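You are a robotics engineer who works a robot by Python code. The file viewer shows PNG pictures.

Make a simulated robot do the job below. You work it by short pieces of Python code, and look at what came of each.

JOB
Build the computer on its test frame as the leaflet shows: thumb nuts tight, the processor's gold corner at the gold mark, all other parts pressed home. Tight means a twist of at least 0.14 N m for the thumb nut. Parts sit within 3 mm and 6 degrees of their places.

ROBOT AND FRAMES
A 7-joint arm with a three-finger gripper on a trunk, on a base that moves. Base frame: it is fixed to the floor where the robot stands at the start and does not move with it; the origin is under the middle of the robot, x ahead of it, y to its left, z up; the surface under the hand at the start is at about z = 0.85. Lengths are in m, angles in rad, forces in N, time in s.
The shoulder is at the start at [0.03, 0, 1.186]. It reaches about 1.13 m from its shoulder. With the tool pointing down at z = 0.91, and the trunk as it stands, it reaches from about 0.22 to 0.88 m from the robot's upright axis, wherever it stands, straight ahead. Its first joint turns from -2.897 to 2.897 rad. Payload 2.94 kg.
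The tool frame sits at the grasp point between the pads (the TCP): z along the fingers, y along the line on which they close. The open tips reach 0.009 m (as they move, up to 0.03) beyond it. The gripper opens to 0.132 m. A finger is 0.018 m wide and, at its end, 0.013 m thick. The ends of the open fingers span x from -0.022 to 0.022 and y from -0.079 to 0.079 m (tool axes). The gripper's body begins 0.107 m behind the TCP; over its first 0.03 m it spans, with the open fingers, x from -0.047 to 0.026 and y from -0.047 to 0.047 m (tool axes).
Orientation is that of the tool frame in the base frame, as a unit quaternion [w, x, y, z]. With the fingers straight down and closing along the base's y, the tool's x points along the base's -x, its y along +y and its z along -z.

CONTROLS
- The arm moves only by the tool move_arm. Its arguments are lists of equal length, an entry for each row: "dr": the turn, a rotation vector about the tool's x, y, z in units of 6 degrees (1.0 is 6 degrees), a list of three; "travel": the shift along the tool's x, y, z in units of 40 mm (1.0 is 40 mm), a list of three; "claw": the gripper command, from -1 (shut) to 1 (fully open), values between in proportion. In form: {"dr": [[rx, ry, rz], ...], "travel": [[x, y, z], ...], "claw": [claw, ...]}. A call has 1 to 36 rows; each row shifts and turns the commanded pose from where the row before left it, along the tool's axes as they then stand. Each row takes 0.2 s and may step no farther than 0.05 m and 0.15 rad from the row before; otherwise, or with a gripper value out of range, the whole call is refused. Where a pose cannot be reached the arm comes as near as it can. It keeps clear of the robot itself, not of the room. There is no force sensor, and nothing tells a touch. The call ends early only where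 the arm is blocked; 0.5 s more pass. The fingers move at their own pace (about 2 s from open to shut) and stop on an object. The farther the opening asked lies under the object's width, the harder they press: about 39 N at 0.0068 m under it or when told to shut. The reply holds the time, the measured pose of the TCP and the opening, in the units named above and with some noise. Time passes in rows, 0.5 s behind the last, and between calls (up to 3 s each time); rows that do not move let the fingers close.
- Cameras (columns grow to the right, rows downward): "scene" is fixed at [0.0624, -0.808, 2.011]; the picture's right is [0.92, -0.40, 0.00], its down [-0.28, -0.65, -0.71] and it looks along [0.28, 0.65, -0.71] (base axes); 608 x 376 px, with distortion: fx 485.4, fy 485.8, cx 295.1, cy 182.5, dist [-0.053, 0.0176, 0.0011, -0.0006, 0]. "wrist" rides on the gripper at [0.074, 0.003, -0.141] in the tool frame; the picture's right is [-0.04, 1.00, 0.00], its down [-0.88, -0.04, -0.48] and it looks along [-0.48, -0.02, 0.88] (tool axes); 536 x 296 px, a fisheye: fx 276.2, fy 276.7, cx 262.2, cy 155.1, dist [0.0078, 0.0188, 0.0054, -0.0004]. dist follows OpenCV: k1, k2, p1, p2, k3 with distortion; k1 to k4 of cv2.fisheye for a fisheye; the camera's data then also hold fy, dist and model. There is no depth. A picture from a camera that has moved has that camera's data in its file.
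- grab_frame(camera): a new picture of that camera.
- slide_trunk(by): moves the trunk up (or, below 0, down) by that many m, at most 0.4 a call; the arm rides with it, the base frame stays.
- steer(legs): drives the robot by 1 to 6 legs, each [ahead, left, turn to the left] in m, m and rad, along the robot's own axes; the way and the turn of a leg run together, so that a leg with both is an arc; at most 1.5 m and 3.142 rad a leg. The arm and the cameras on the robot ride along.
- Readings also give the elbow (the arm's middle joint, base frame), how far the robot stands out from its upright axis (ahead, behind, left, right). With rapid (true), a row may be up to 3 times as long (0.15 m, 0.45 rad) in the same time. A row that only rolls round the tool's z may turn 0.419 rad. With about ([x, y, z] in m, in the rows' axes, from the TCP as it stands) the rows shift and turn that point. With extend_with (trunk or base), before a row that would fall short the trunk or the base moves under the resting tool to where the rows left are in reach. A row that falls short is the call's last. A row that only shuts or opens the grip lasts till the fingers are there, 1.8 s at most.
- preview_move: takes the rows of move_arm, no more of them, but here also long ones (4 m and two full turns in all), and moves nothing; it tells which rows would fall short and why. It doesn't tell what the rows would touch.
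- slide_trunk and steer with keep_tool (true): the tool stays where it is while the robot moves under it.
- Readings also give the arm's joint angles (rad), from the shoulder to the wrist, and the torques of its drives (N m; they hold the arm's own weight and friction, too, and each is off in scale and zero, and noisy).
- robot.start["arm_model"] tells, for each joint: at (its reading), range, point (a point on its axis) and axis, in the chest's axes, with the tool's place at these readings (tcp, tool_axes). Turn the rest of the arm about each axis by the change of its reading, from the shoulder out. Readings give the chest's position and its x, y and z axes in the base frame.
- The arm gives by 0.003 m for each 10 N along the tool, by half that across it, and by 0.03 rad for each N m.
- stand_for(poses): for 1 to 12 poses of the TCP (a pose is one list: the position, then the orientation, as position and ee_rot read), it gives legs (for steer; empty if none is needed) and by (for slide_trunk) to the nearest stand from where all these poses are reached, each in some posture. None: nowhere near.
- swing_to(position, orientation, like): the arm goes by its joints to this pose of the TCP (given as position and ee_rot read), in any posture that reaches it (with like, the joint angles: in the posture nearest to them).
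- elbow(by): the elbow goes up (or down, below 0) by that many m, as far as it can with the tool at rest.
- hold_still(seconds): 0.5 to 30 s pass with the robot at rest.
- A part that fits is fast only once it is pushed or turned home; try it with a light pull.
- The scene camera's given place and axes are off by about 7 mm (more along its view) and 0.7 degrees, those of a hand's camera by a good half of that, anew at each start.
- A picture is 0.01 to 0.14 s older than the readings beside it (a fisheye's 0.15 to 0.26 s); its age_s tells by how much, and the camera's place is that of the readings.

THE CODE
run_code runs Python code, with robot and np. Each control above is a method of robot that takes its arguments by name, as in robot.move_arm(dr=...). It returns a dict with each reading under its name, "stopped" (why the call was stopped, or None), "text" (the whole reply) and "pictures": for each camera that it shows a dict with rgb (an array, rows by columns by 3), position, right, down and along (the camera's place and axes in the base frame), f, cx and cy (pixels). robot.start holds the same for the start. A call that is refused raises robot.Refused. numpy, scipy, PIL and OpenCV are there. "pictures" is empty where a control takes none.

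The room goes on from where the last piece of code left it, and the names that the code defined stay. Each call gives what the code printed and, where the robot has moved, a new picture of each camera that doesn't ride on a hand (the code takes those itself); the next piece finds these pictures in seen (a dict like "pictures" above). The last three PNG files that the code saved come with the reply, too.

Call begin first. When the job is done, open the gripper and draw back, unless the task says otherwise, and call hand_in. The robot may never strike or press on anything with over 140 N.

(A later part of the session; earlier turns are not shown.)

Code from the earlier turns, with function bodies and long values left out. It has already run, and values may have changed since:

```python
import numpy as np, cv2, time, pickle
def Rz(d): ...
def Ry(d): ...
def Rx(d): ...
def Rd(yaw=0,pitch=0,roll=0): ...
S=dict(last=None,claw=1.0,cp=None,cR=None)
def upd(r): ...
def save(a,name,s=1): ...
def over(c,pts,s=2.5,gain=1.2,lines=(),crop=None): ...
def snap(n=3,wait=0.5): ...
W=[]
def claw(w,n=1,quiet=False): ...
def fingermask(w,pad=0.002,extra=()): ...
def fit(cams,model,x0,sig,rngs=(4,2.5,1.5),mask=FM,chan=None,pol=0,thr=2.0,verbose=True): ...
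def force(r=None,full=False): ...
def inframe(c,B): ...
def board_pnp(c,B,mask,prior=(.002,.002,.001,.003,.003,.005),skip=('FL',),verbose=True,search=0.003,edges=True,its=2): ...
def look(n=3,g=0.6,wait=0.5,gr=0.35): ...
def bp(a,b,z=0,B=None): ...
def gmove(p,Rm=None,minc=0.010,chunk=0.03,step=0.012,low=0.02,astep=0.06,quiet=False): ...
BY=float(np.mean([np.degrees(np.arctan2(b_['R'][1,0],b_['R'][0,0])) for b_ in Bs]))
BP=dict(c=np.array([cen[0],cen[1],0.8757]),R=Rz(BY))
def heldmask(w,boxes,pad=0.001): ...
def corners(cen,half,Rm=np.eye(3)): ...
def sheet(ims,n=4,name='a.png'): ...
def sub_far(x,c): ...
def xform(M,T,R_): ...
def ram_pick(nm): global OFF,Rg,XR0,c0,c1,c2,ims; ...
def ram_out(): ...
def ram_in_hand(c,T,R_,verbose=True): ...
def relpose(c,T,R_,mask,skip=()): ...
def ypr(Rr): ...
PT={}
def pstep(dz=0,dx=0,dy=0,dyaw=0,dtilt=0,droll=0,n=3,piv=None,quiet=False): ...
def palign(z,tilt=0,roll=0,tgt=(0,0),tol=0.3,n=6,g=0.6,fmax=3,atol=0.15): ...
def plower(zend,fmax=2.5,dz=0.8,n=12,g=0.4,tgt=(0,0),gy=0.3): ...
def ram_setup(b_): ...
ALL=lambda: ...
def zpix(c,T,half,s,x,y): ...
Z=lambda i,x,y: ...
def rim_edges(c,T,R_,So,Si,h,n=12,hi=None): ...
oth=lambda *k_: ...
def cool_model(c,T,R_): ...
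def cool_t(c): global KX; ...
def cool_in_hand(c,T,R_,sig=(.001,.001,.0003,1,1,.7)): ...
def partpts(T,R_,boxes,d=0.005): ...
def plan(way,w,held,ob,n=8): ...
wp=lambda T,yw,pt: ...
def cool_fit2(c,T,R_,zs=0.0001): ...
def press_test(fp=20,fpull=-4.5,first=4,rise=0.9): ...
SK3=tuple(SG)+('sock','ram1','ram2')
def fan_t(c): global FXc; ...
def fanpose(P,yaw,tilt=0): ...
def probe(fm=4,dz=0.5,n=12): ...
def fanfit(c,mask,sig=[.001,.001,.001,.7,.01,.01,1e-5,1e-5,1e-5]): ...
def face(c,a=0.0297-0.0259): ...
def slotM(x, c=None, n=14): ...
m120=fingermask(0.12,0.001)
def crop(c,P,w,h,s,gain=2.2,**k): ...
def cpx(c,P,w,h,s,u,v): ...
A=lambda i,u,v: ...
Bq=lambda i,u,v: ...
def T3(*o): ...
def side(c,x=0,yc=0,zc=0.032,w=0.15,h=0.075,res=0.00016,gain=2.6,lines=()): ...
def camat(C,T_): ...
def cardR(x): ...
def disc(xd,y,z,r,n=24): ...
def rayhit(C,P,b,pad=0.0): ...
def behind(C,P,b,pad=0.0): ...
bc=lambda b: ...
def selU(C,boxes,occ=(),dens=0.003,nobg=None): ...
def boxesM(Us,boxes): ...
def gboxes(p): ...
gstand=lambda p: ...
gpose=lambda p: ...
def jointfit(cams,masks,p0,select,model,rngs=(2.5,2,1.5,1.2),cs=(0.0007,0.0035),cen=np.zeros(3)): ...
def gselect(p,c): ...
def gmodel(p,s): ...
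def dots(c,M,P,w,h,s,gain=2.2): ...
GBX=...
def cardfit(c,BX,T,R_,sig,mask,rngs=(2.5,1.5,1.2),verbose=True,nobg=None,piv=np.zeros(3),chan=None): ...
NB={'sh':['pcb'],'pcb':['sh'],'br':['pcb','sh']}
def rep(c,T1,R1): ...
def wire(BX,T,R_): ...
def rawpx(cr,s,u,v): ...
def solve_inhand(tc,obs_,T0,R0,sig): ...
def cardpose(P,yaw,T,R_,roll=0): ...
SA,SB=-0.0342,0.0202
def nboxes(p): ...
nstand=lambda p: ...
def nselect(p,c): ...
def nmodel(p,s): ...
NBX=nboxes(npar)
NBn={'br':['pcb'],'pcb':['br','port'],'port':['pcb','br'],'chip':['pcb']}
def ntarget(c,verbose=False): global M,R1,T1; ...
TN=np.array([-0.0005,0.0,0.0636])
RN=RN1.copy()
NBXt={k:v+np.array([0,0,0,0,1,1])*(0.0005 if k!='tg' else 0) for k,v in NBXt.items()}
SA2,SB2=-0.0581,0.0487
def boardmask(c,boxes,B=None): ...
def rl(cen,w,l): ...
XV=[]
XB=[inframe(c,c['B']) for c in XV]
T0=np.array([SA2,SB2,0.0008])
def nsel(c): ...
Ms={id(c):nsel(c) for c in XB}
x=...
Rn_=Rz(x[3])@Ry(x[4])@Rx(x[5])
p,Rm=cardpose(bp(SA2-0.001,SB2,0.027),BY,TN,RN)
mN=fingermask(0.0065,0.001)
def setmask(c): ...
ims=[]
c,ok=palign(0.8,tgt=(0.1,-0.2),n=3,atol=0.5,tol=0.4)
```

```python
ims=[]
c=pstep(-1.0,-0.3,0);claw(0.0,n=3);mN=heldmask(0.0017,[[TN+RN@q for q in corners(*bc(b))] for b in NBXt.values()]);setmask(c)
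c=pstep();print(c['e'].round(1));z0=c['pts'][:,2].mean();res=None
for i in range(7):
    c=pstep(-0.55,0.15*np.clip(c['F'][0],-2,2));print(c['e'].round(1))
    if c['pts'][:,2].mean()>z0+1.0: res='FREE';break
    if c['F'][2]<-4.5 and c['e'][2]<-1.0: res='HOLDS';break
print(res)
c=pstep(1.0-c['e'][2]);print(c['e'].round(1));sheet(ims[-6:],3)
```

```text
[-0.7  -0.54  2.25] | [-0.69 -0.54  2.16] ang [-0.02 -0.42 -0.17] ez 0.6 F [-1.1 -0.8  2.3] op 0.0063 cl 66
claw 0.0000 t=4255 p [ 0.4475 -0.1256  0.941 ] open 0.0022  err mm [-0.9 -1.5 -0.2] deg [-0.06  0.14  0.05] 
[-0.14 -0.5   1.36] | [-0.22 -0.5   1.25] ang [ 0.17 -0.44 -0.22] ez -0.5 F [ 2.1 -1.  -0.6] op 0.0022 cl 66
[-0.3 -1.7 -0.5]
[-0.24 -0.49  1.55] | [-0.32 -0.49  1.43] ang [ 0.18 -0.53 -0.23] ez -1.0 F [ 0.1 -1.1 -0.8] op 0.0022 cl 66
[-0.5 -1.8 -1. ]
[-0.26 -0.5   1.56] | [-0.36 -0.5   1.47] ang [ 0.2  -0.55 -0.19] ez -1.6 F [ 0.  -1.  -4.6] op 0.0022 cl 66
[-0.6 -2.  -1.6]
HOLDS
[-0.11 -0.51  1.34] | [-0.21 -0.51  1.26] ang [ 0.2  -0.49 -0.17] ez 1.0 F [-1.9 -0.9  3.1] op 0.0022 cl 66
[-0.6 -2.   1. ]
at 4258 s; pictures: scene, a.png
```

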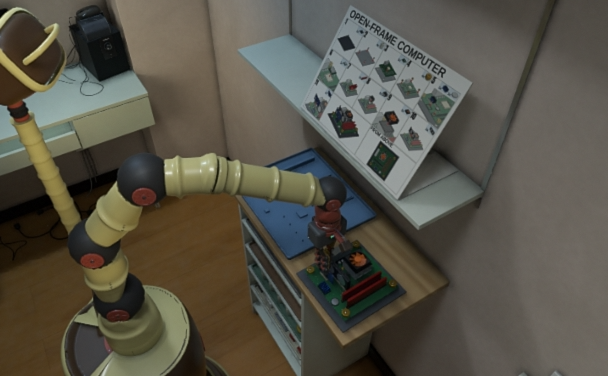

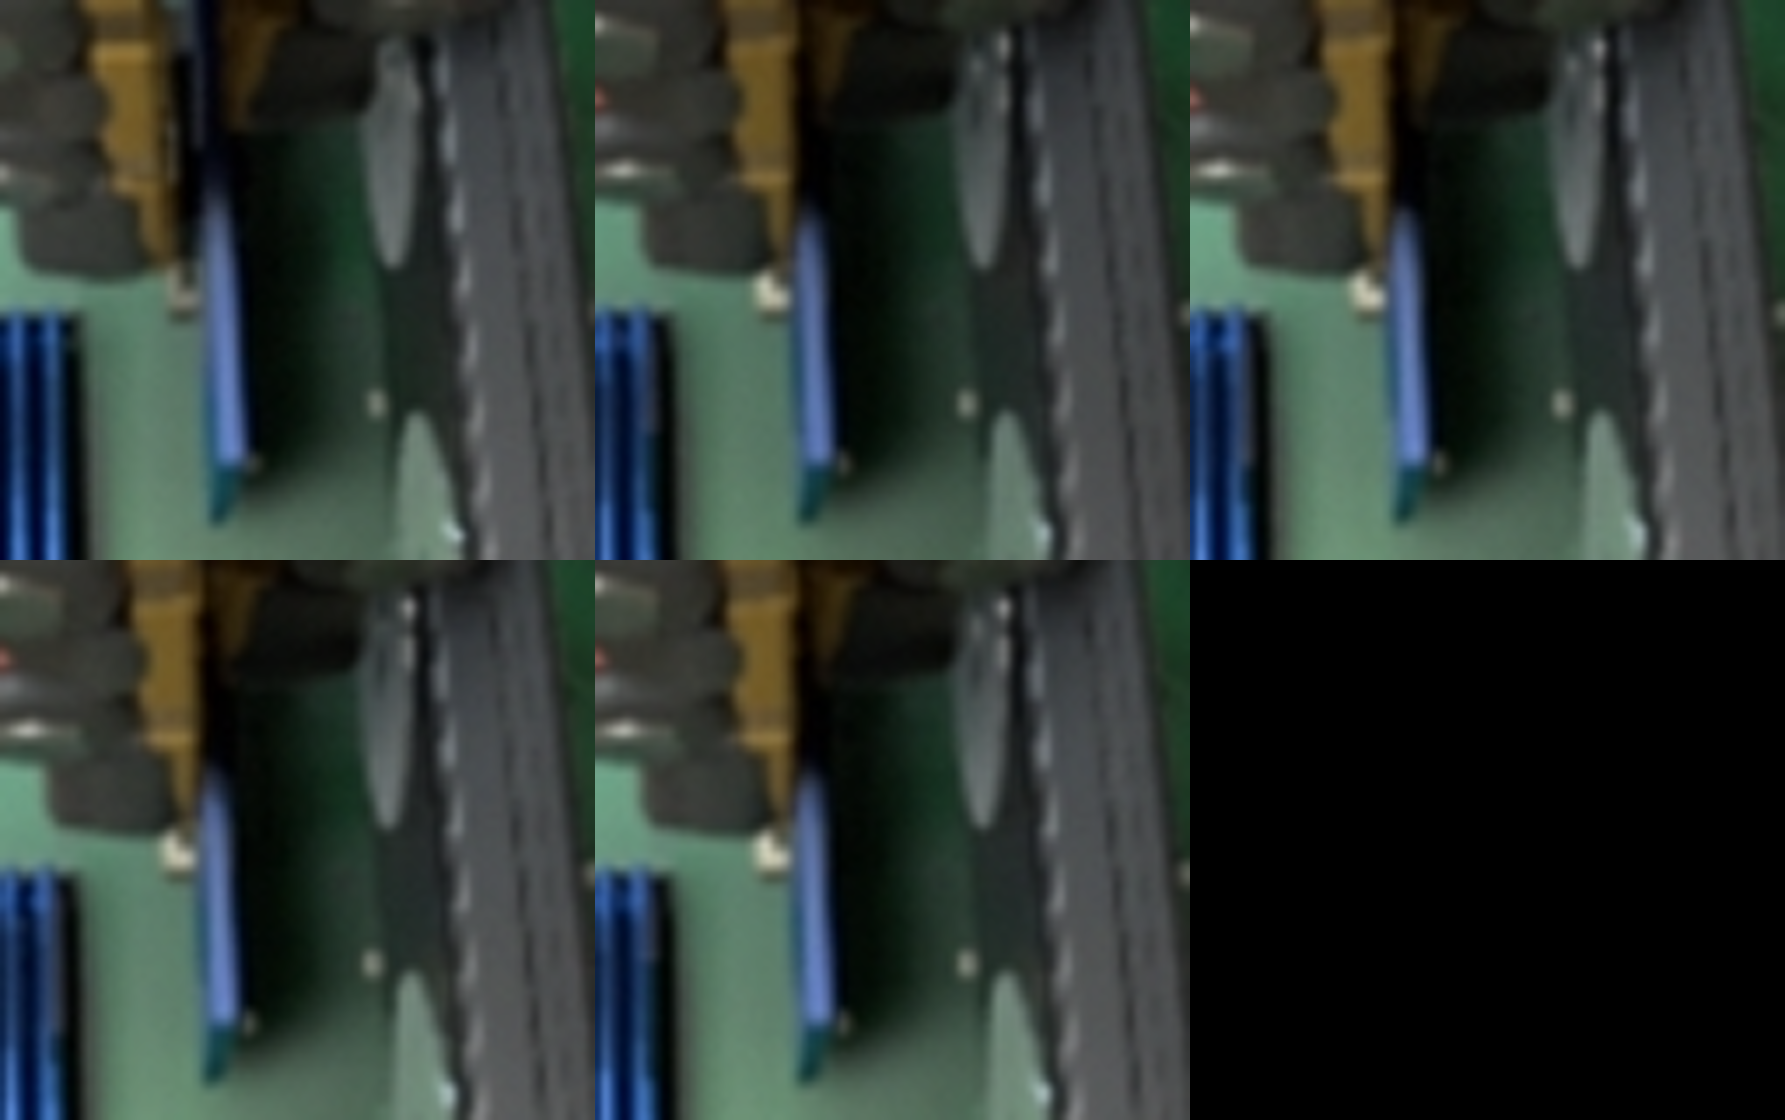

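```python
ims=[]
c=pstep(3.0,0,-0.8);c=pstep(-(c['e'][2]-0.5),-0.3,0)
claw(0.0054)
for i in range(5):
    r=upd(robot.hold_still(seconds=0.8));print(r['opening'])
    if r['opening']>0.0042: break
assert r['opening']>0.004
c=pstep()
for dz in(-3,-4,-5,-6,-8):
    c=pstep(dz,(-0.8-c['q'][0])*0.5 if dz>-5 else -0.8,0)
sheet(ims[-6:],3)
gmove(S['cp']+Rz(BY)@[-0.003,0,0.03])
```

```text
[-0.04 -0.5   1.2 ] | [-0.16 -0.5   1.17] ang [ 0.25 -0.54 -0.07] ez 4.0 F [-6.5  1.8 11. ] op 0.0022 cl 66
[-0.28 -0.48  1.6 ] | [-0.38 -0.48  1.54] ang [ 0.21 -0.63 -0.12] ez 0.5 F [-4.9  1.7  3.7] op 0.0022 cl 65
claw 0.0054 t=4261 p [ 0.4477 -0.1259  0.9408] open 0.0022  err mm [-0.8 -1.   0.6] deg [0.01 0.23 0.12] 
0.0022
0.0022
0.0022
0.0022
0.0022
Traceback (most recent call last):
  File "code289", line 7, in <module>
    assert r['opening']>0.004
           ^^^^^^^^^^^^^^^^^^
AssertionError
at 4265 s; pictures: scene
```

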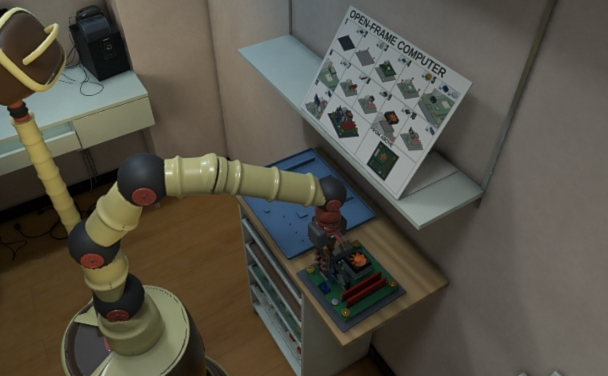

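```python
ca=snap(4);print(ca['r']['opening'],force(ca['r']).round(1),S['claw'])
r=claw(0.0054,n=2);cb2=snap(4);print(cb2['r']['opening'],force(cb2['r']).round(1))
sheet([over(x,[],6,1.8,crop=(235,100,335,245)) for x in(W[-3],ca,cb2)],3)
```

```text
0.0022 [-3.4  1.3  3.2] -0.9181818181818182
claw 0.0054 t=4266 p [ 0.4477 -0.1259  0.9408] open 0.0022  err mm [-0.8 -1.   0.6] deg [0.01 0.23 0.12] 
0.0022 [-3.4  1.2  3.3]
at 4267 s; pictures: scene, a.png
```

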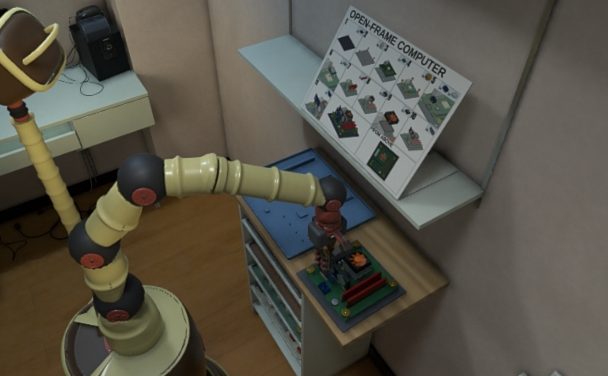

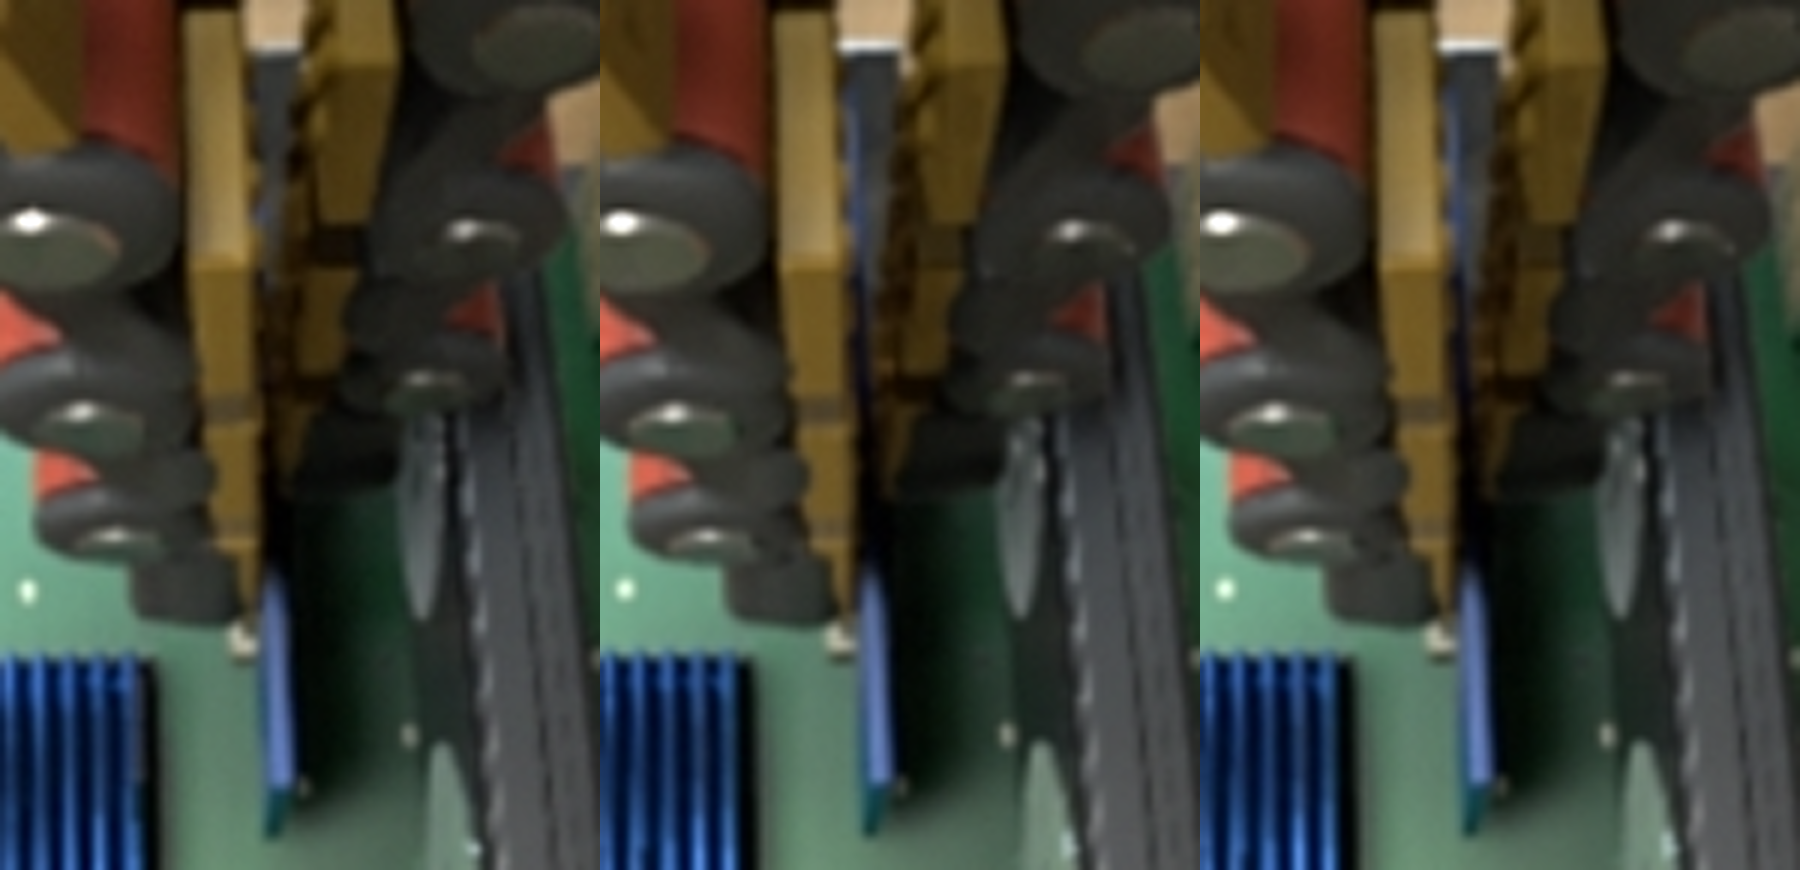

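```python
ims=[]
for i in range(6):
    c=pstep(-0.8,-0.15 if i<3 else 0)
    if c['F'][2]<-3.5 or c['r']['opening']>0.0042: break
sheet(ims[-6:],3)
```

```text
[ 0.01 -0.69  1.37] | [-0.13 -0.69  1.33] ang [ 0.28 -0.34 -0.09] ez -0.2 F [-0.3  0.9  2.1] op 0.0022 cl 66
[-0.03 -0.69  1.34] | [-0.16 -0.69  1.29] ang [ 0.26 -0.33 -0.1 ] ez -1.0 F [ 1.6  0.8 -0.7] op 0.0022 cl 66
[-0.44 -1.28  2.45] | [-0.68 -1.28  2.39] ang [ 0.49 -0.58 -0.12] ez -0.2 F [-2.5  0.9 -0.7] op 0.0048 cl 66
at 4269 s; pictures: scene, a.png
```

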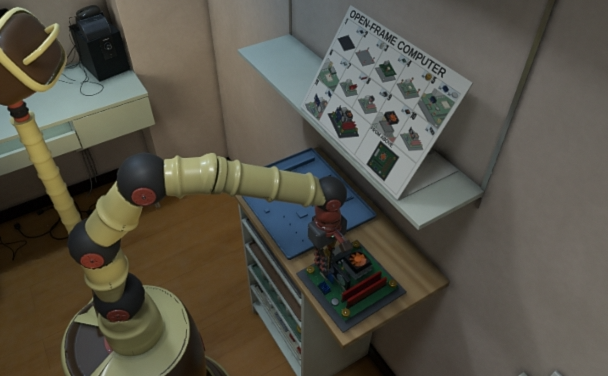

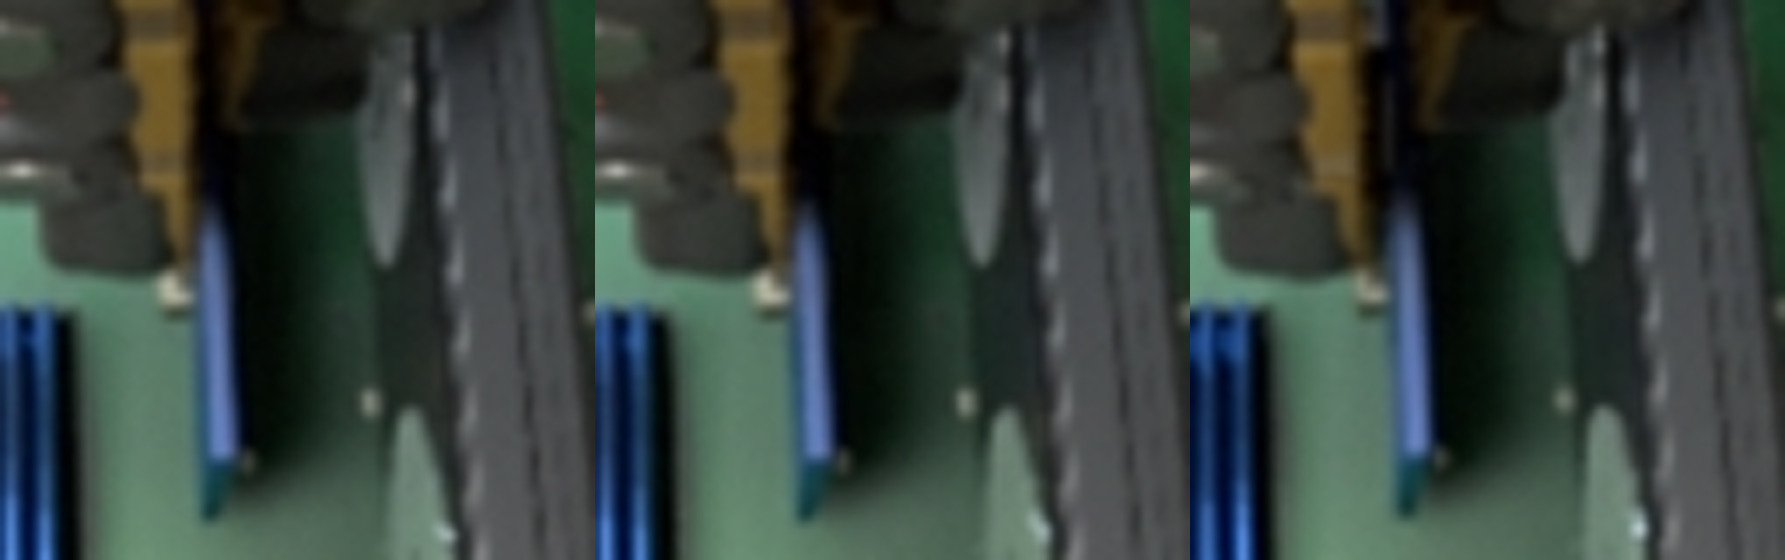

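```python
ims=[]
for dz in(-1.5,-2,-3,-4,-6,-8):
    c=pstep(dz,(-0.8-c['q'][0])*0.5 if dz>-4 else -0.7,0)
    assert c['F'][2]>-4.5
sheet(ims[-6:],3)
gmove(S['cp']+Rz(BY)@[-0.003,0,0.03])
```

```text
[-0.11 -1.25  5.3 ] | [-0.26 -1.25  5.16] ang [ 0.32 -0.18 -0.3 ] ez 0.5 F [-1.1  0.   0.3] op 0.0048 cl 66
[-0.46 -1.5   5.34] | [-0.58 -1.5   5.25] ang [ 0.24 -0.49 -0.2 ] ez -0.9 F [-1.   0.2  0.3] op 0.0048 cl 66
[-0.58 -1.38 10.43] | [-0.73 -1.38 10.3 ] ang [ 0.29 -0.19 -0.27] ez 0.1 F [-0.2 -0.2  0.2] op 0.0048 cl 66
[-1.37 -0.67 13.95] | [-1.51 -0.67 13.81] ang [ 0.28 -0.2  -0.29] ez -0.9 F [-0.3  0.   0.1] op 0.0048 cl 67
[-2.34 -0.93 20.48] | [-2.48 -0.93 20.34] ang [ 0.3  -0.14 -0.28] ez 0.1 F [-0.5 -0.   0.1] op 0.0048 cl 68
[-2.69 -1.36 28.14] | [-2.86 -1.36 28.04] ang [ 0.34 -0.04 -0.2 ] ez -0.8 F [ 0.  -0.1  0.1] op 0.0048 cl 68
gmove min clear 0.069   q [0.232, -0.01, 0.473, 1.393, -0.003, 1.279, -1.969] elbow [0.0427, -0.0301, 1.344] chest z 0.9379 shelf clear 0.072
at 4279 s; pictures: scene, a.png
```

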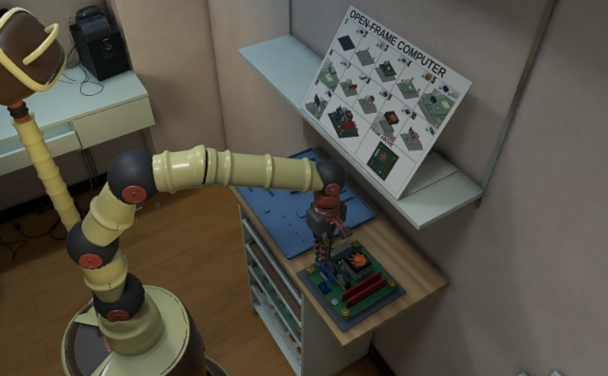

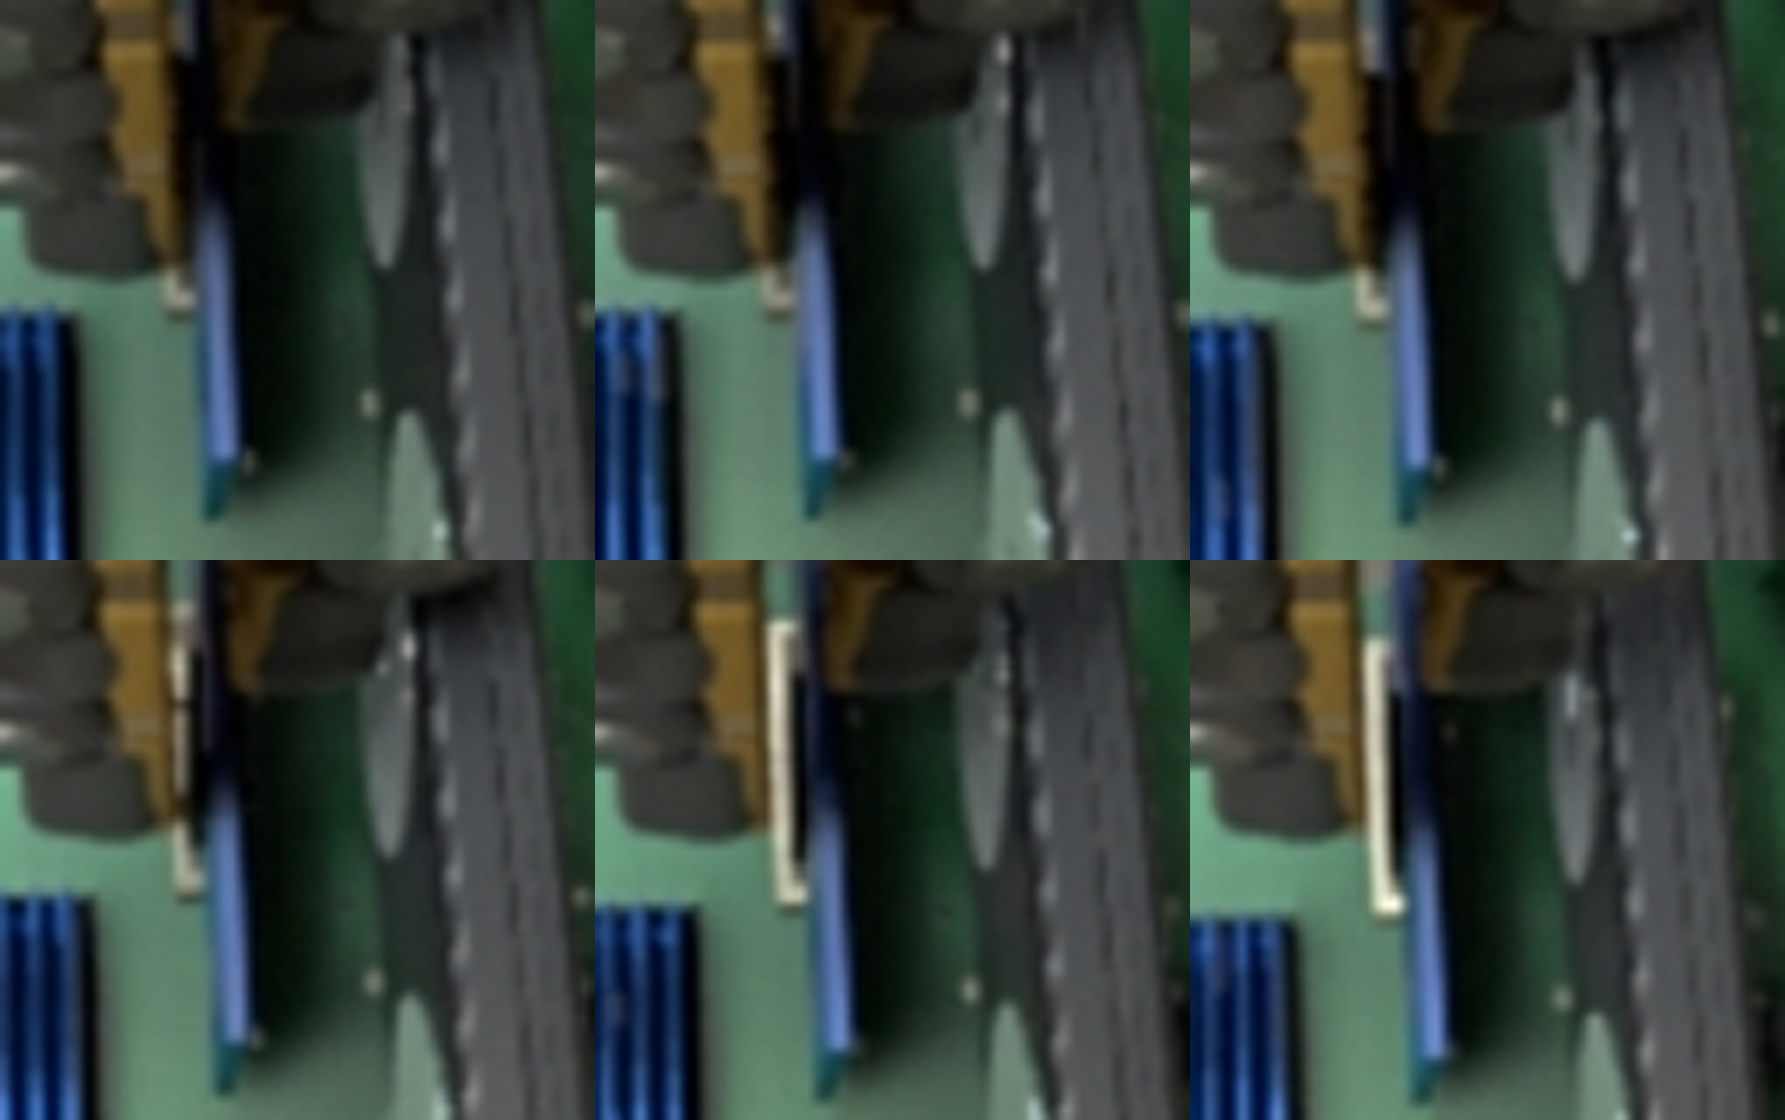

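```python
claw(0.12)
vs=[(bp(-0.04,0.02,0.118),Rd(BY+90,0)),(bp(-0.075,0.025,0.115),Rd(BY+45,10)),(bp(-0.06,0.0,0.125),Rd(BY,5)),(bp(-0.125,0.02,0.085),Rd(BY,45))]
plan(vs,0.12,None,oth('floor'));YV=[]
for p,Rm in vs:
    gmove(p,Rm,astep=0.1);c=look(6);c['B']=board_pnp(c,BP,m120|boardmask(c,['gpu_in','gpu_pcb','fan','cooler','net_in']),skip=SK3,edges='NFLR');YV.append(c)
YB=[inframe(c,c['B']) for c in YV]
Ms={id(c):nsel(c) for c in YB}
x=fit(YB,lambda x,c:xform(Ms[id(c)],T0+x[:3],Rz(x[3])@Ry(x[4])@Rx(x[5])),np.zeros(6),[.001,.001,.001,1,2,1],mask=m120,rngs=(2.5,1.5,1.2));print('net',(x[:3]*1e3).round(2),x[3:].round(2))
TG_=np.array([SA,SB,0]);netocc=np.array([SA2-SA-0.006,SA2-SA+0.006,SB2-SB-0.04,SB2-SB+0.039,0,0.05])
def gsel(c):
    C=c['position']-TG_;D=np.vstack([disc(-0.0074,y,0.0344,0.01824) for y in(0.0258,-0.0239)]);D=D[~rayhit(C,D[:,:3],netocc,0.002)&(C[0]<-0.05)]
    return np.vstack([boxesM(selU(C,GBX,[netocc],dens=0.002,nobg=NB),GBX),D])
Mg={id(c):gsel(c) for c in YB}
xg=fit(YB,lambda x,c:xform(Mg[id(c)],TG_+x[:3],Rz(x[3])@Ry(x[4])@Rx(x[5])),np.zeros(6),[.001,.001,.001,1,2,1],mask=m120,rngs=(2.5,1.5,1.2));print('gpu',(xg[:3]*1e3).round(2),xg[3:].round(2))
sheet([over(c,[],4,1.6,crop=(160,100,390,296)) for c in YV],2)
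```

```text
claw 0.1200 t=4280 p [ 0.4418 -0.1263  0.9951] open 0.1206  err mm [-0.5 -0.4 -2. ] deg [-0.37 -0.05  0.05] 
[ 0.47  -0.15   0.994] obs 47.7 fan shelf 47
[ 0.435 -0.151  0.991] obs 41.2 gpu_pcb shelf 47
[ 0.453 -0.173  1.001] obs 41.2 gpu_pcb shelf 89
[ 0.386 -0.164  0.961] obs 45.4 gpu_br shelf 89
gmove min clear 0.047   q [0.264, 0.077, 0.45, 1.311, -0.002, 1.302, -1.997] elbow [0.073, -0.0436, 1.3352] chest z 0.9379 shelf clear 0.047
board d mm [ 1.21  0.4  -1.01] deg [-0.04  0.04  0.03] blobs 14 med 0.57
gmove min clear 0.057   q [0.365, -0.045, 0.487, 1.449, 0.182, 1.211, -1.368] elbow [0.024, -0.044, 1.3476] chest z 0.9379 shelf clear 0.113
board d mm [ 1.24 -0.01 -0.84] deg [0.01 0.04 0.04] blobs 11 med 0.30
gmove min clear 0.090   q [0.33, 0.002, 0.45, 1.4, 0.045, 1.206, -0.504] elbow [0.0403, -0.0428, 1.3427] chest z 0.9379 shelf clear 0.090
board d mm [ 1.2  -0.58  0.01] deg [-0.   -0.04  0.11] blobs 9 med 0.25
gmove min clear 0.119   q [0.593, -0.588, 0.836, 1.869, 0.965, 0.632, -1.447] elbow [-0.1137, 0.0175, 1.3328] chest z 0.9381 shelf clear 0.326
board d mm [ 0.37 -0.61 -0.41] deg [ 0.13 -0.18  0.1 ] blobs 8 med 1.23
fit [-0.0005, -0.0004, 0.0013, 0.3538, 0.8516, -0.1534] n 381 med 0.23
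net [-0.51 -0.41  1.31] [ 0.35  0.85 -0.15]
fit [-0.0003, -0.0002, 0.0001, 0.5261, 0.693, 0.1253] n 423 med 0.29
gpu [-0.3  -0.24  0.14] [0.53 0.69 0.13]
at 4300 s; pictures: scene, a.png
```

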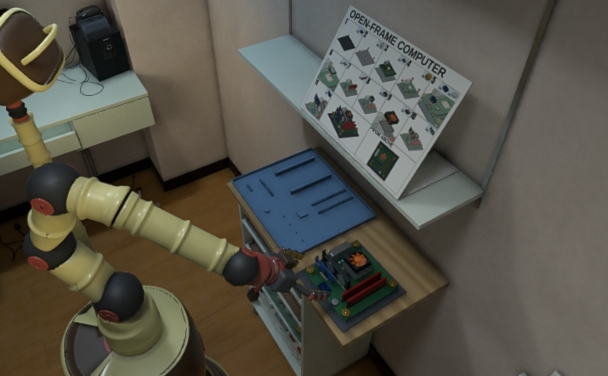

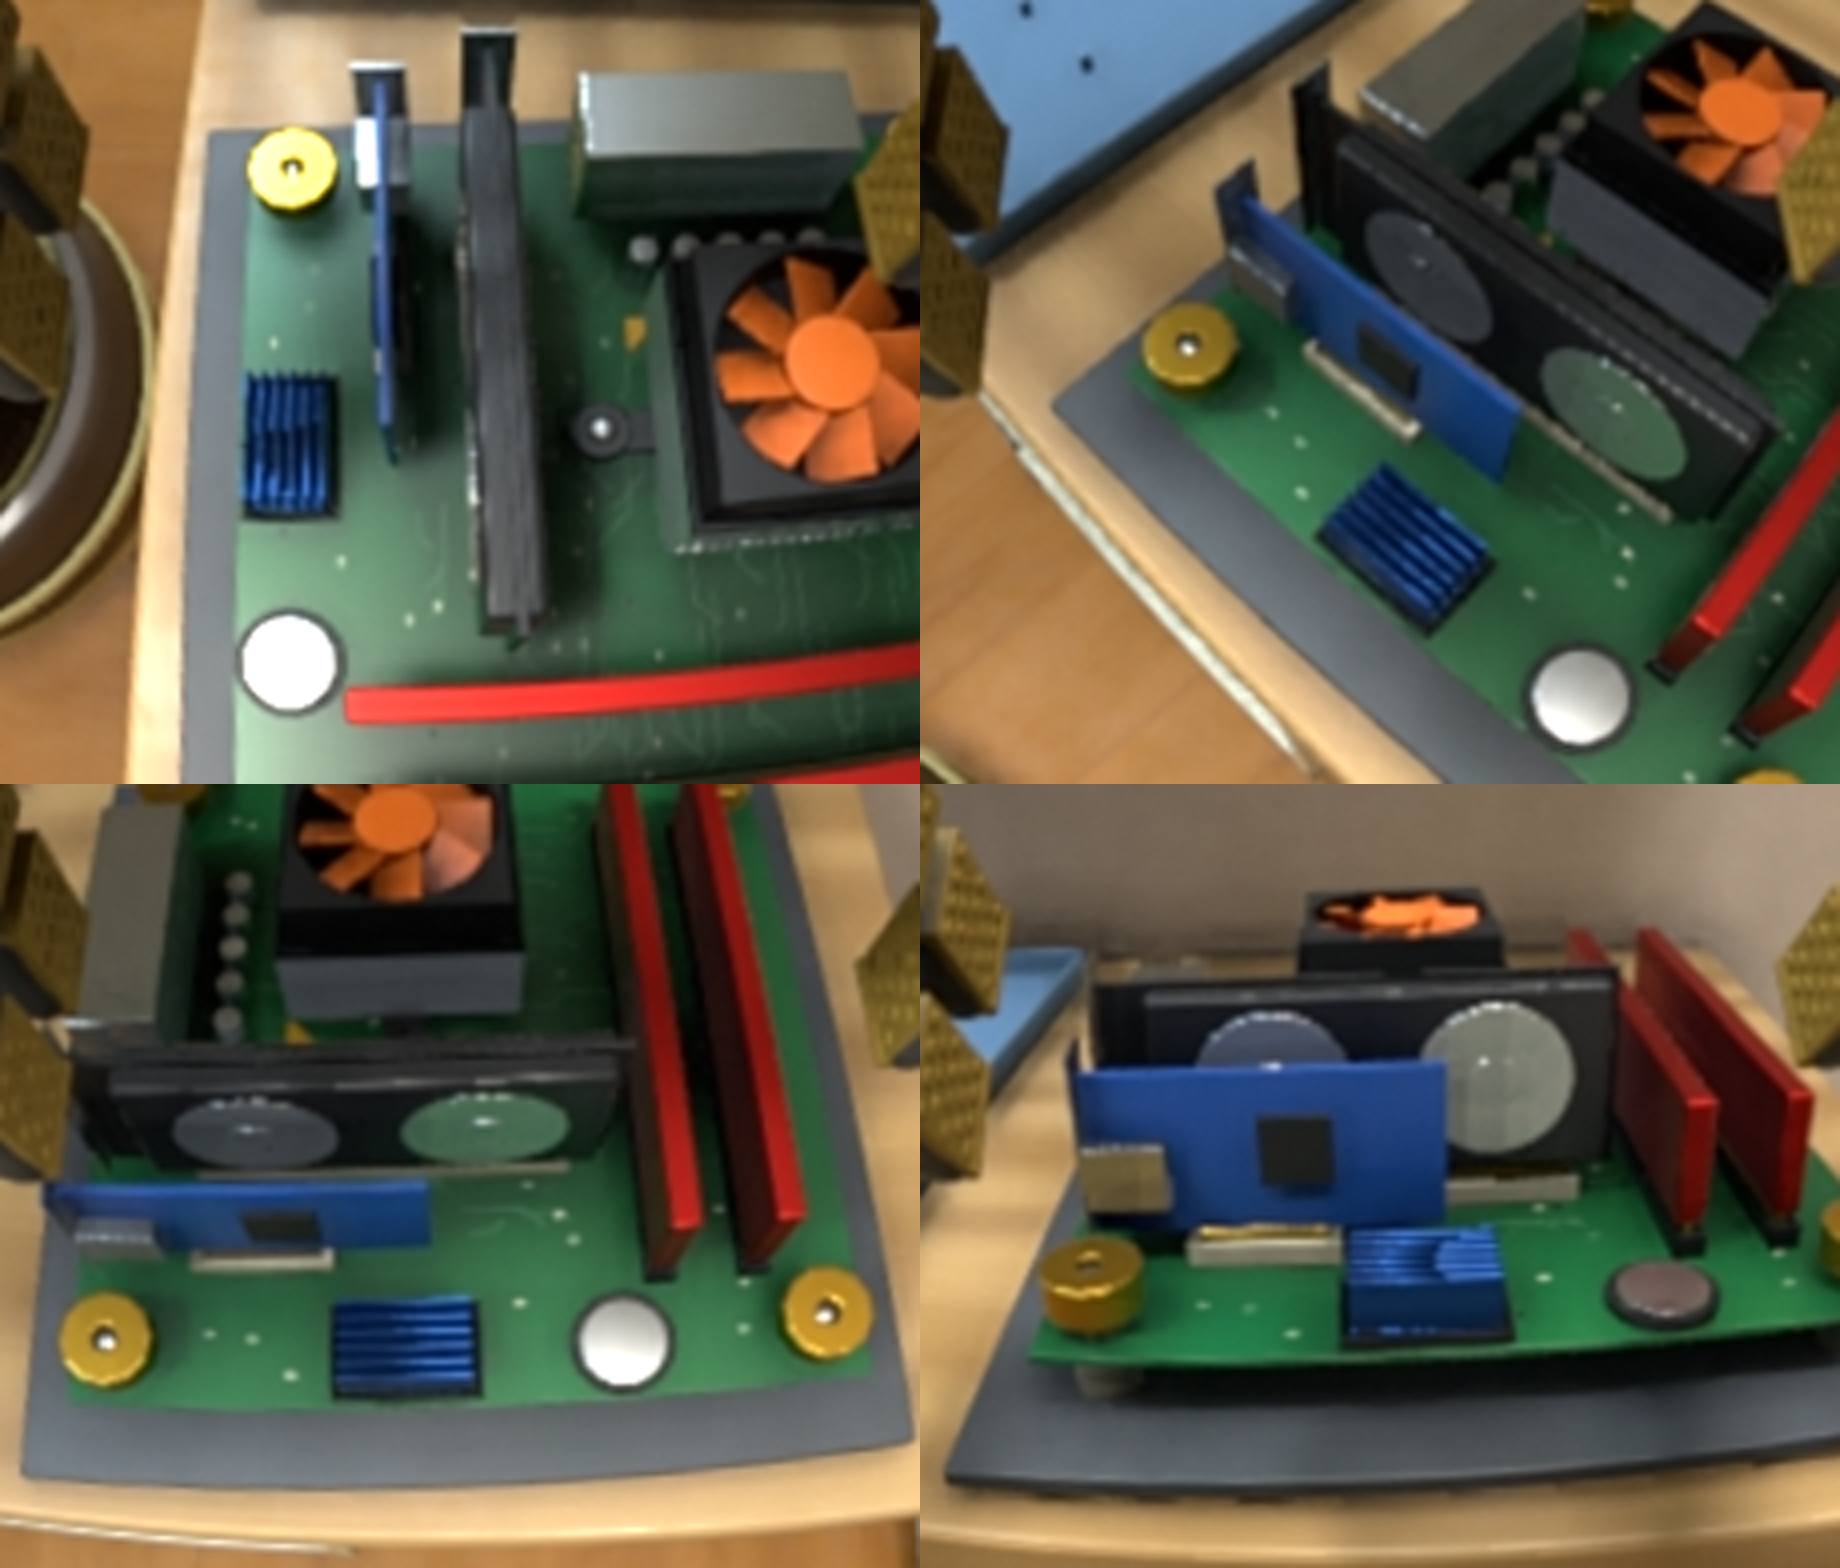

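```python
gmove(bp(-0.14,0.03,0.14),Rd(BY,35));claw(0.132)
gmove([0.33,0.0,1.09],Rd(7,20))
robot.hold_still(seconds=3)
c=look(5);save(over(c,[],3,1.4),'a.png');print(c['r']['opening'],c['tp'])
```

```text
gmove min clear 0.301   q [0.536, -0.51, 0.618, 1.847, 0.559, 0.773, -1.018] elbow [-0.1255, 0.023, 1.352] chest z 0.9381 shelf clear 0.301
claw 0.1320 t=4304 p [ 0.3689 -0.1571  1.0156] open 0.1317  err mm [-0.7 -0.9 -0.1] deg [ 0.15 -0.   -0.16] 
gmove min clear 0.261   q [0.033, -0.513, 0.424, 1.803, 0.059, 1.079, -0.175] elbow [-0.1785, 0.0034, 1.3635] chest z 0.9377 shelf clear 0.261
0.1317 [0.3301 0.0001 1.0895]
at 4316 s; pictures: scene, a.png
```

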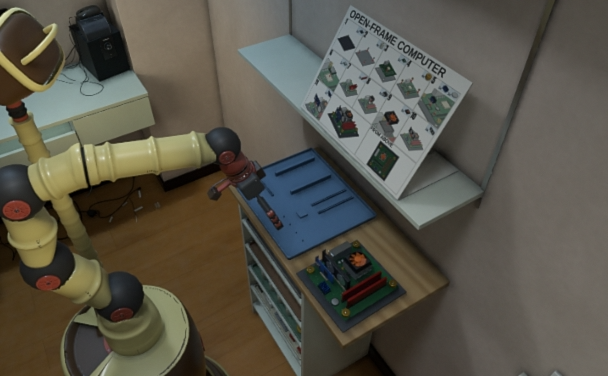

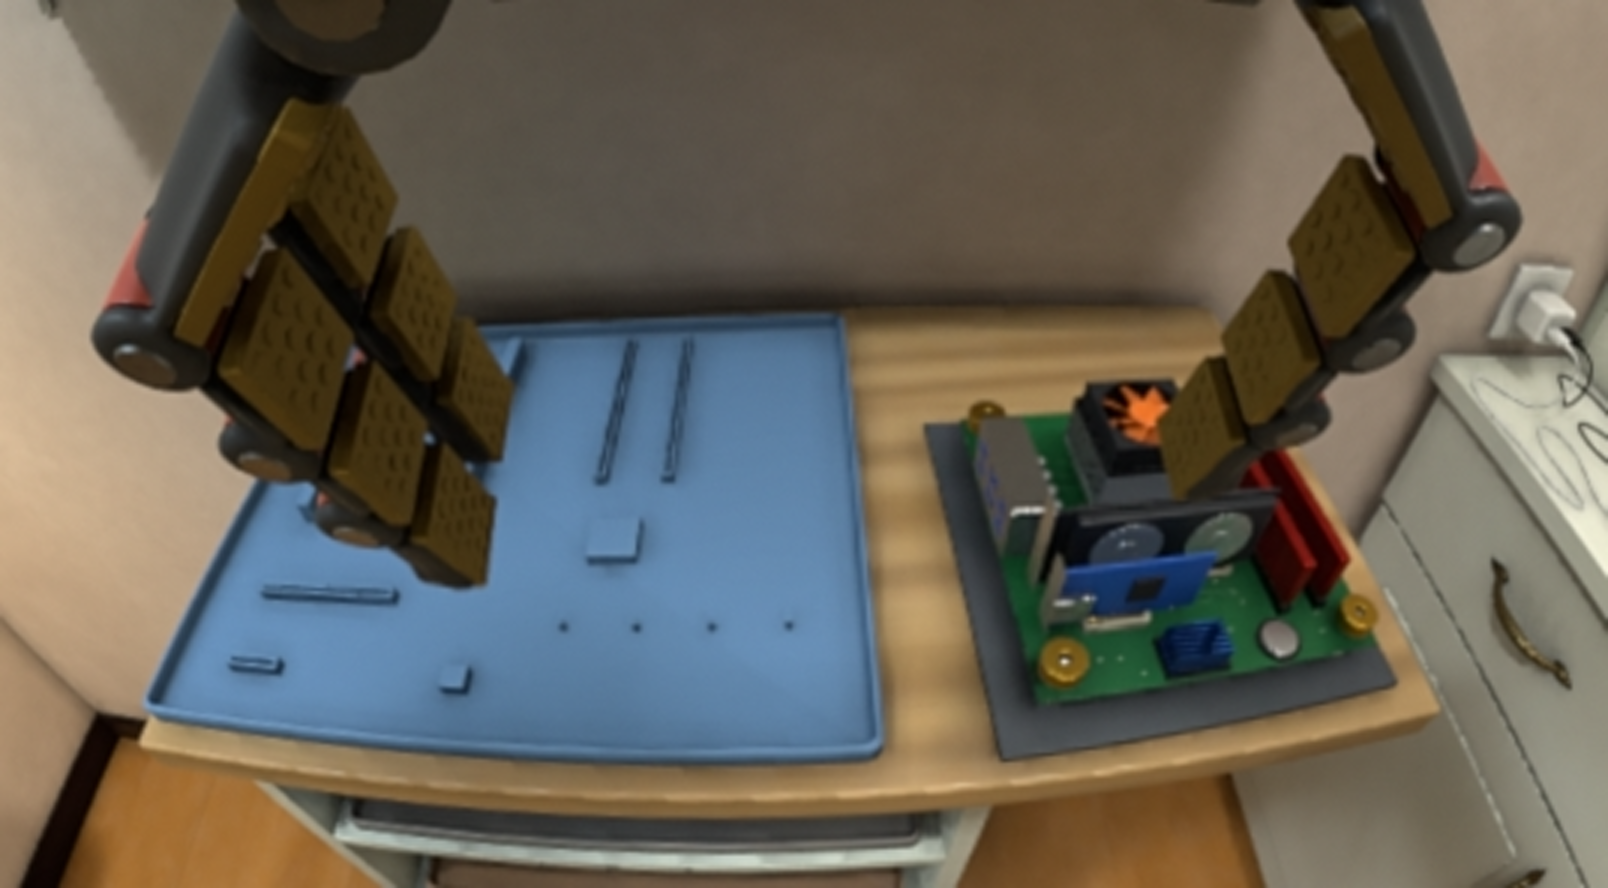

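Request:
hand_in()

```text
Handed in.
```

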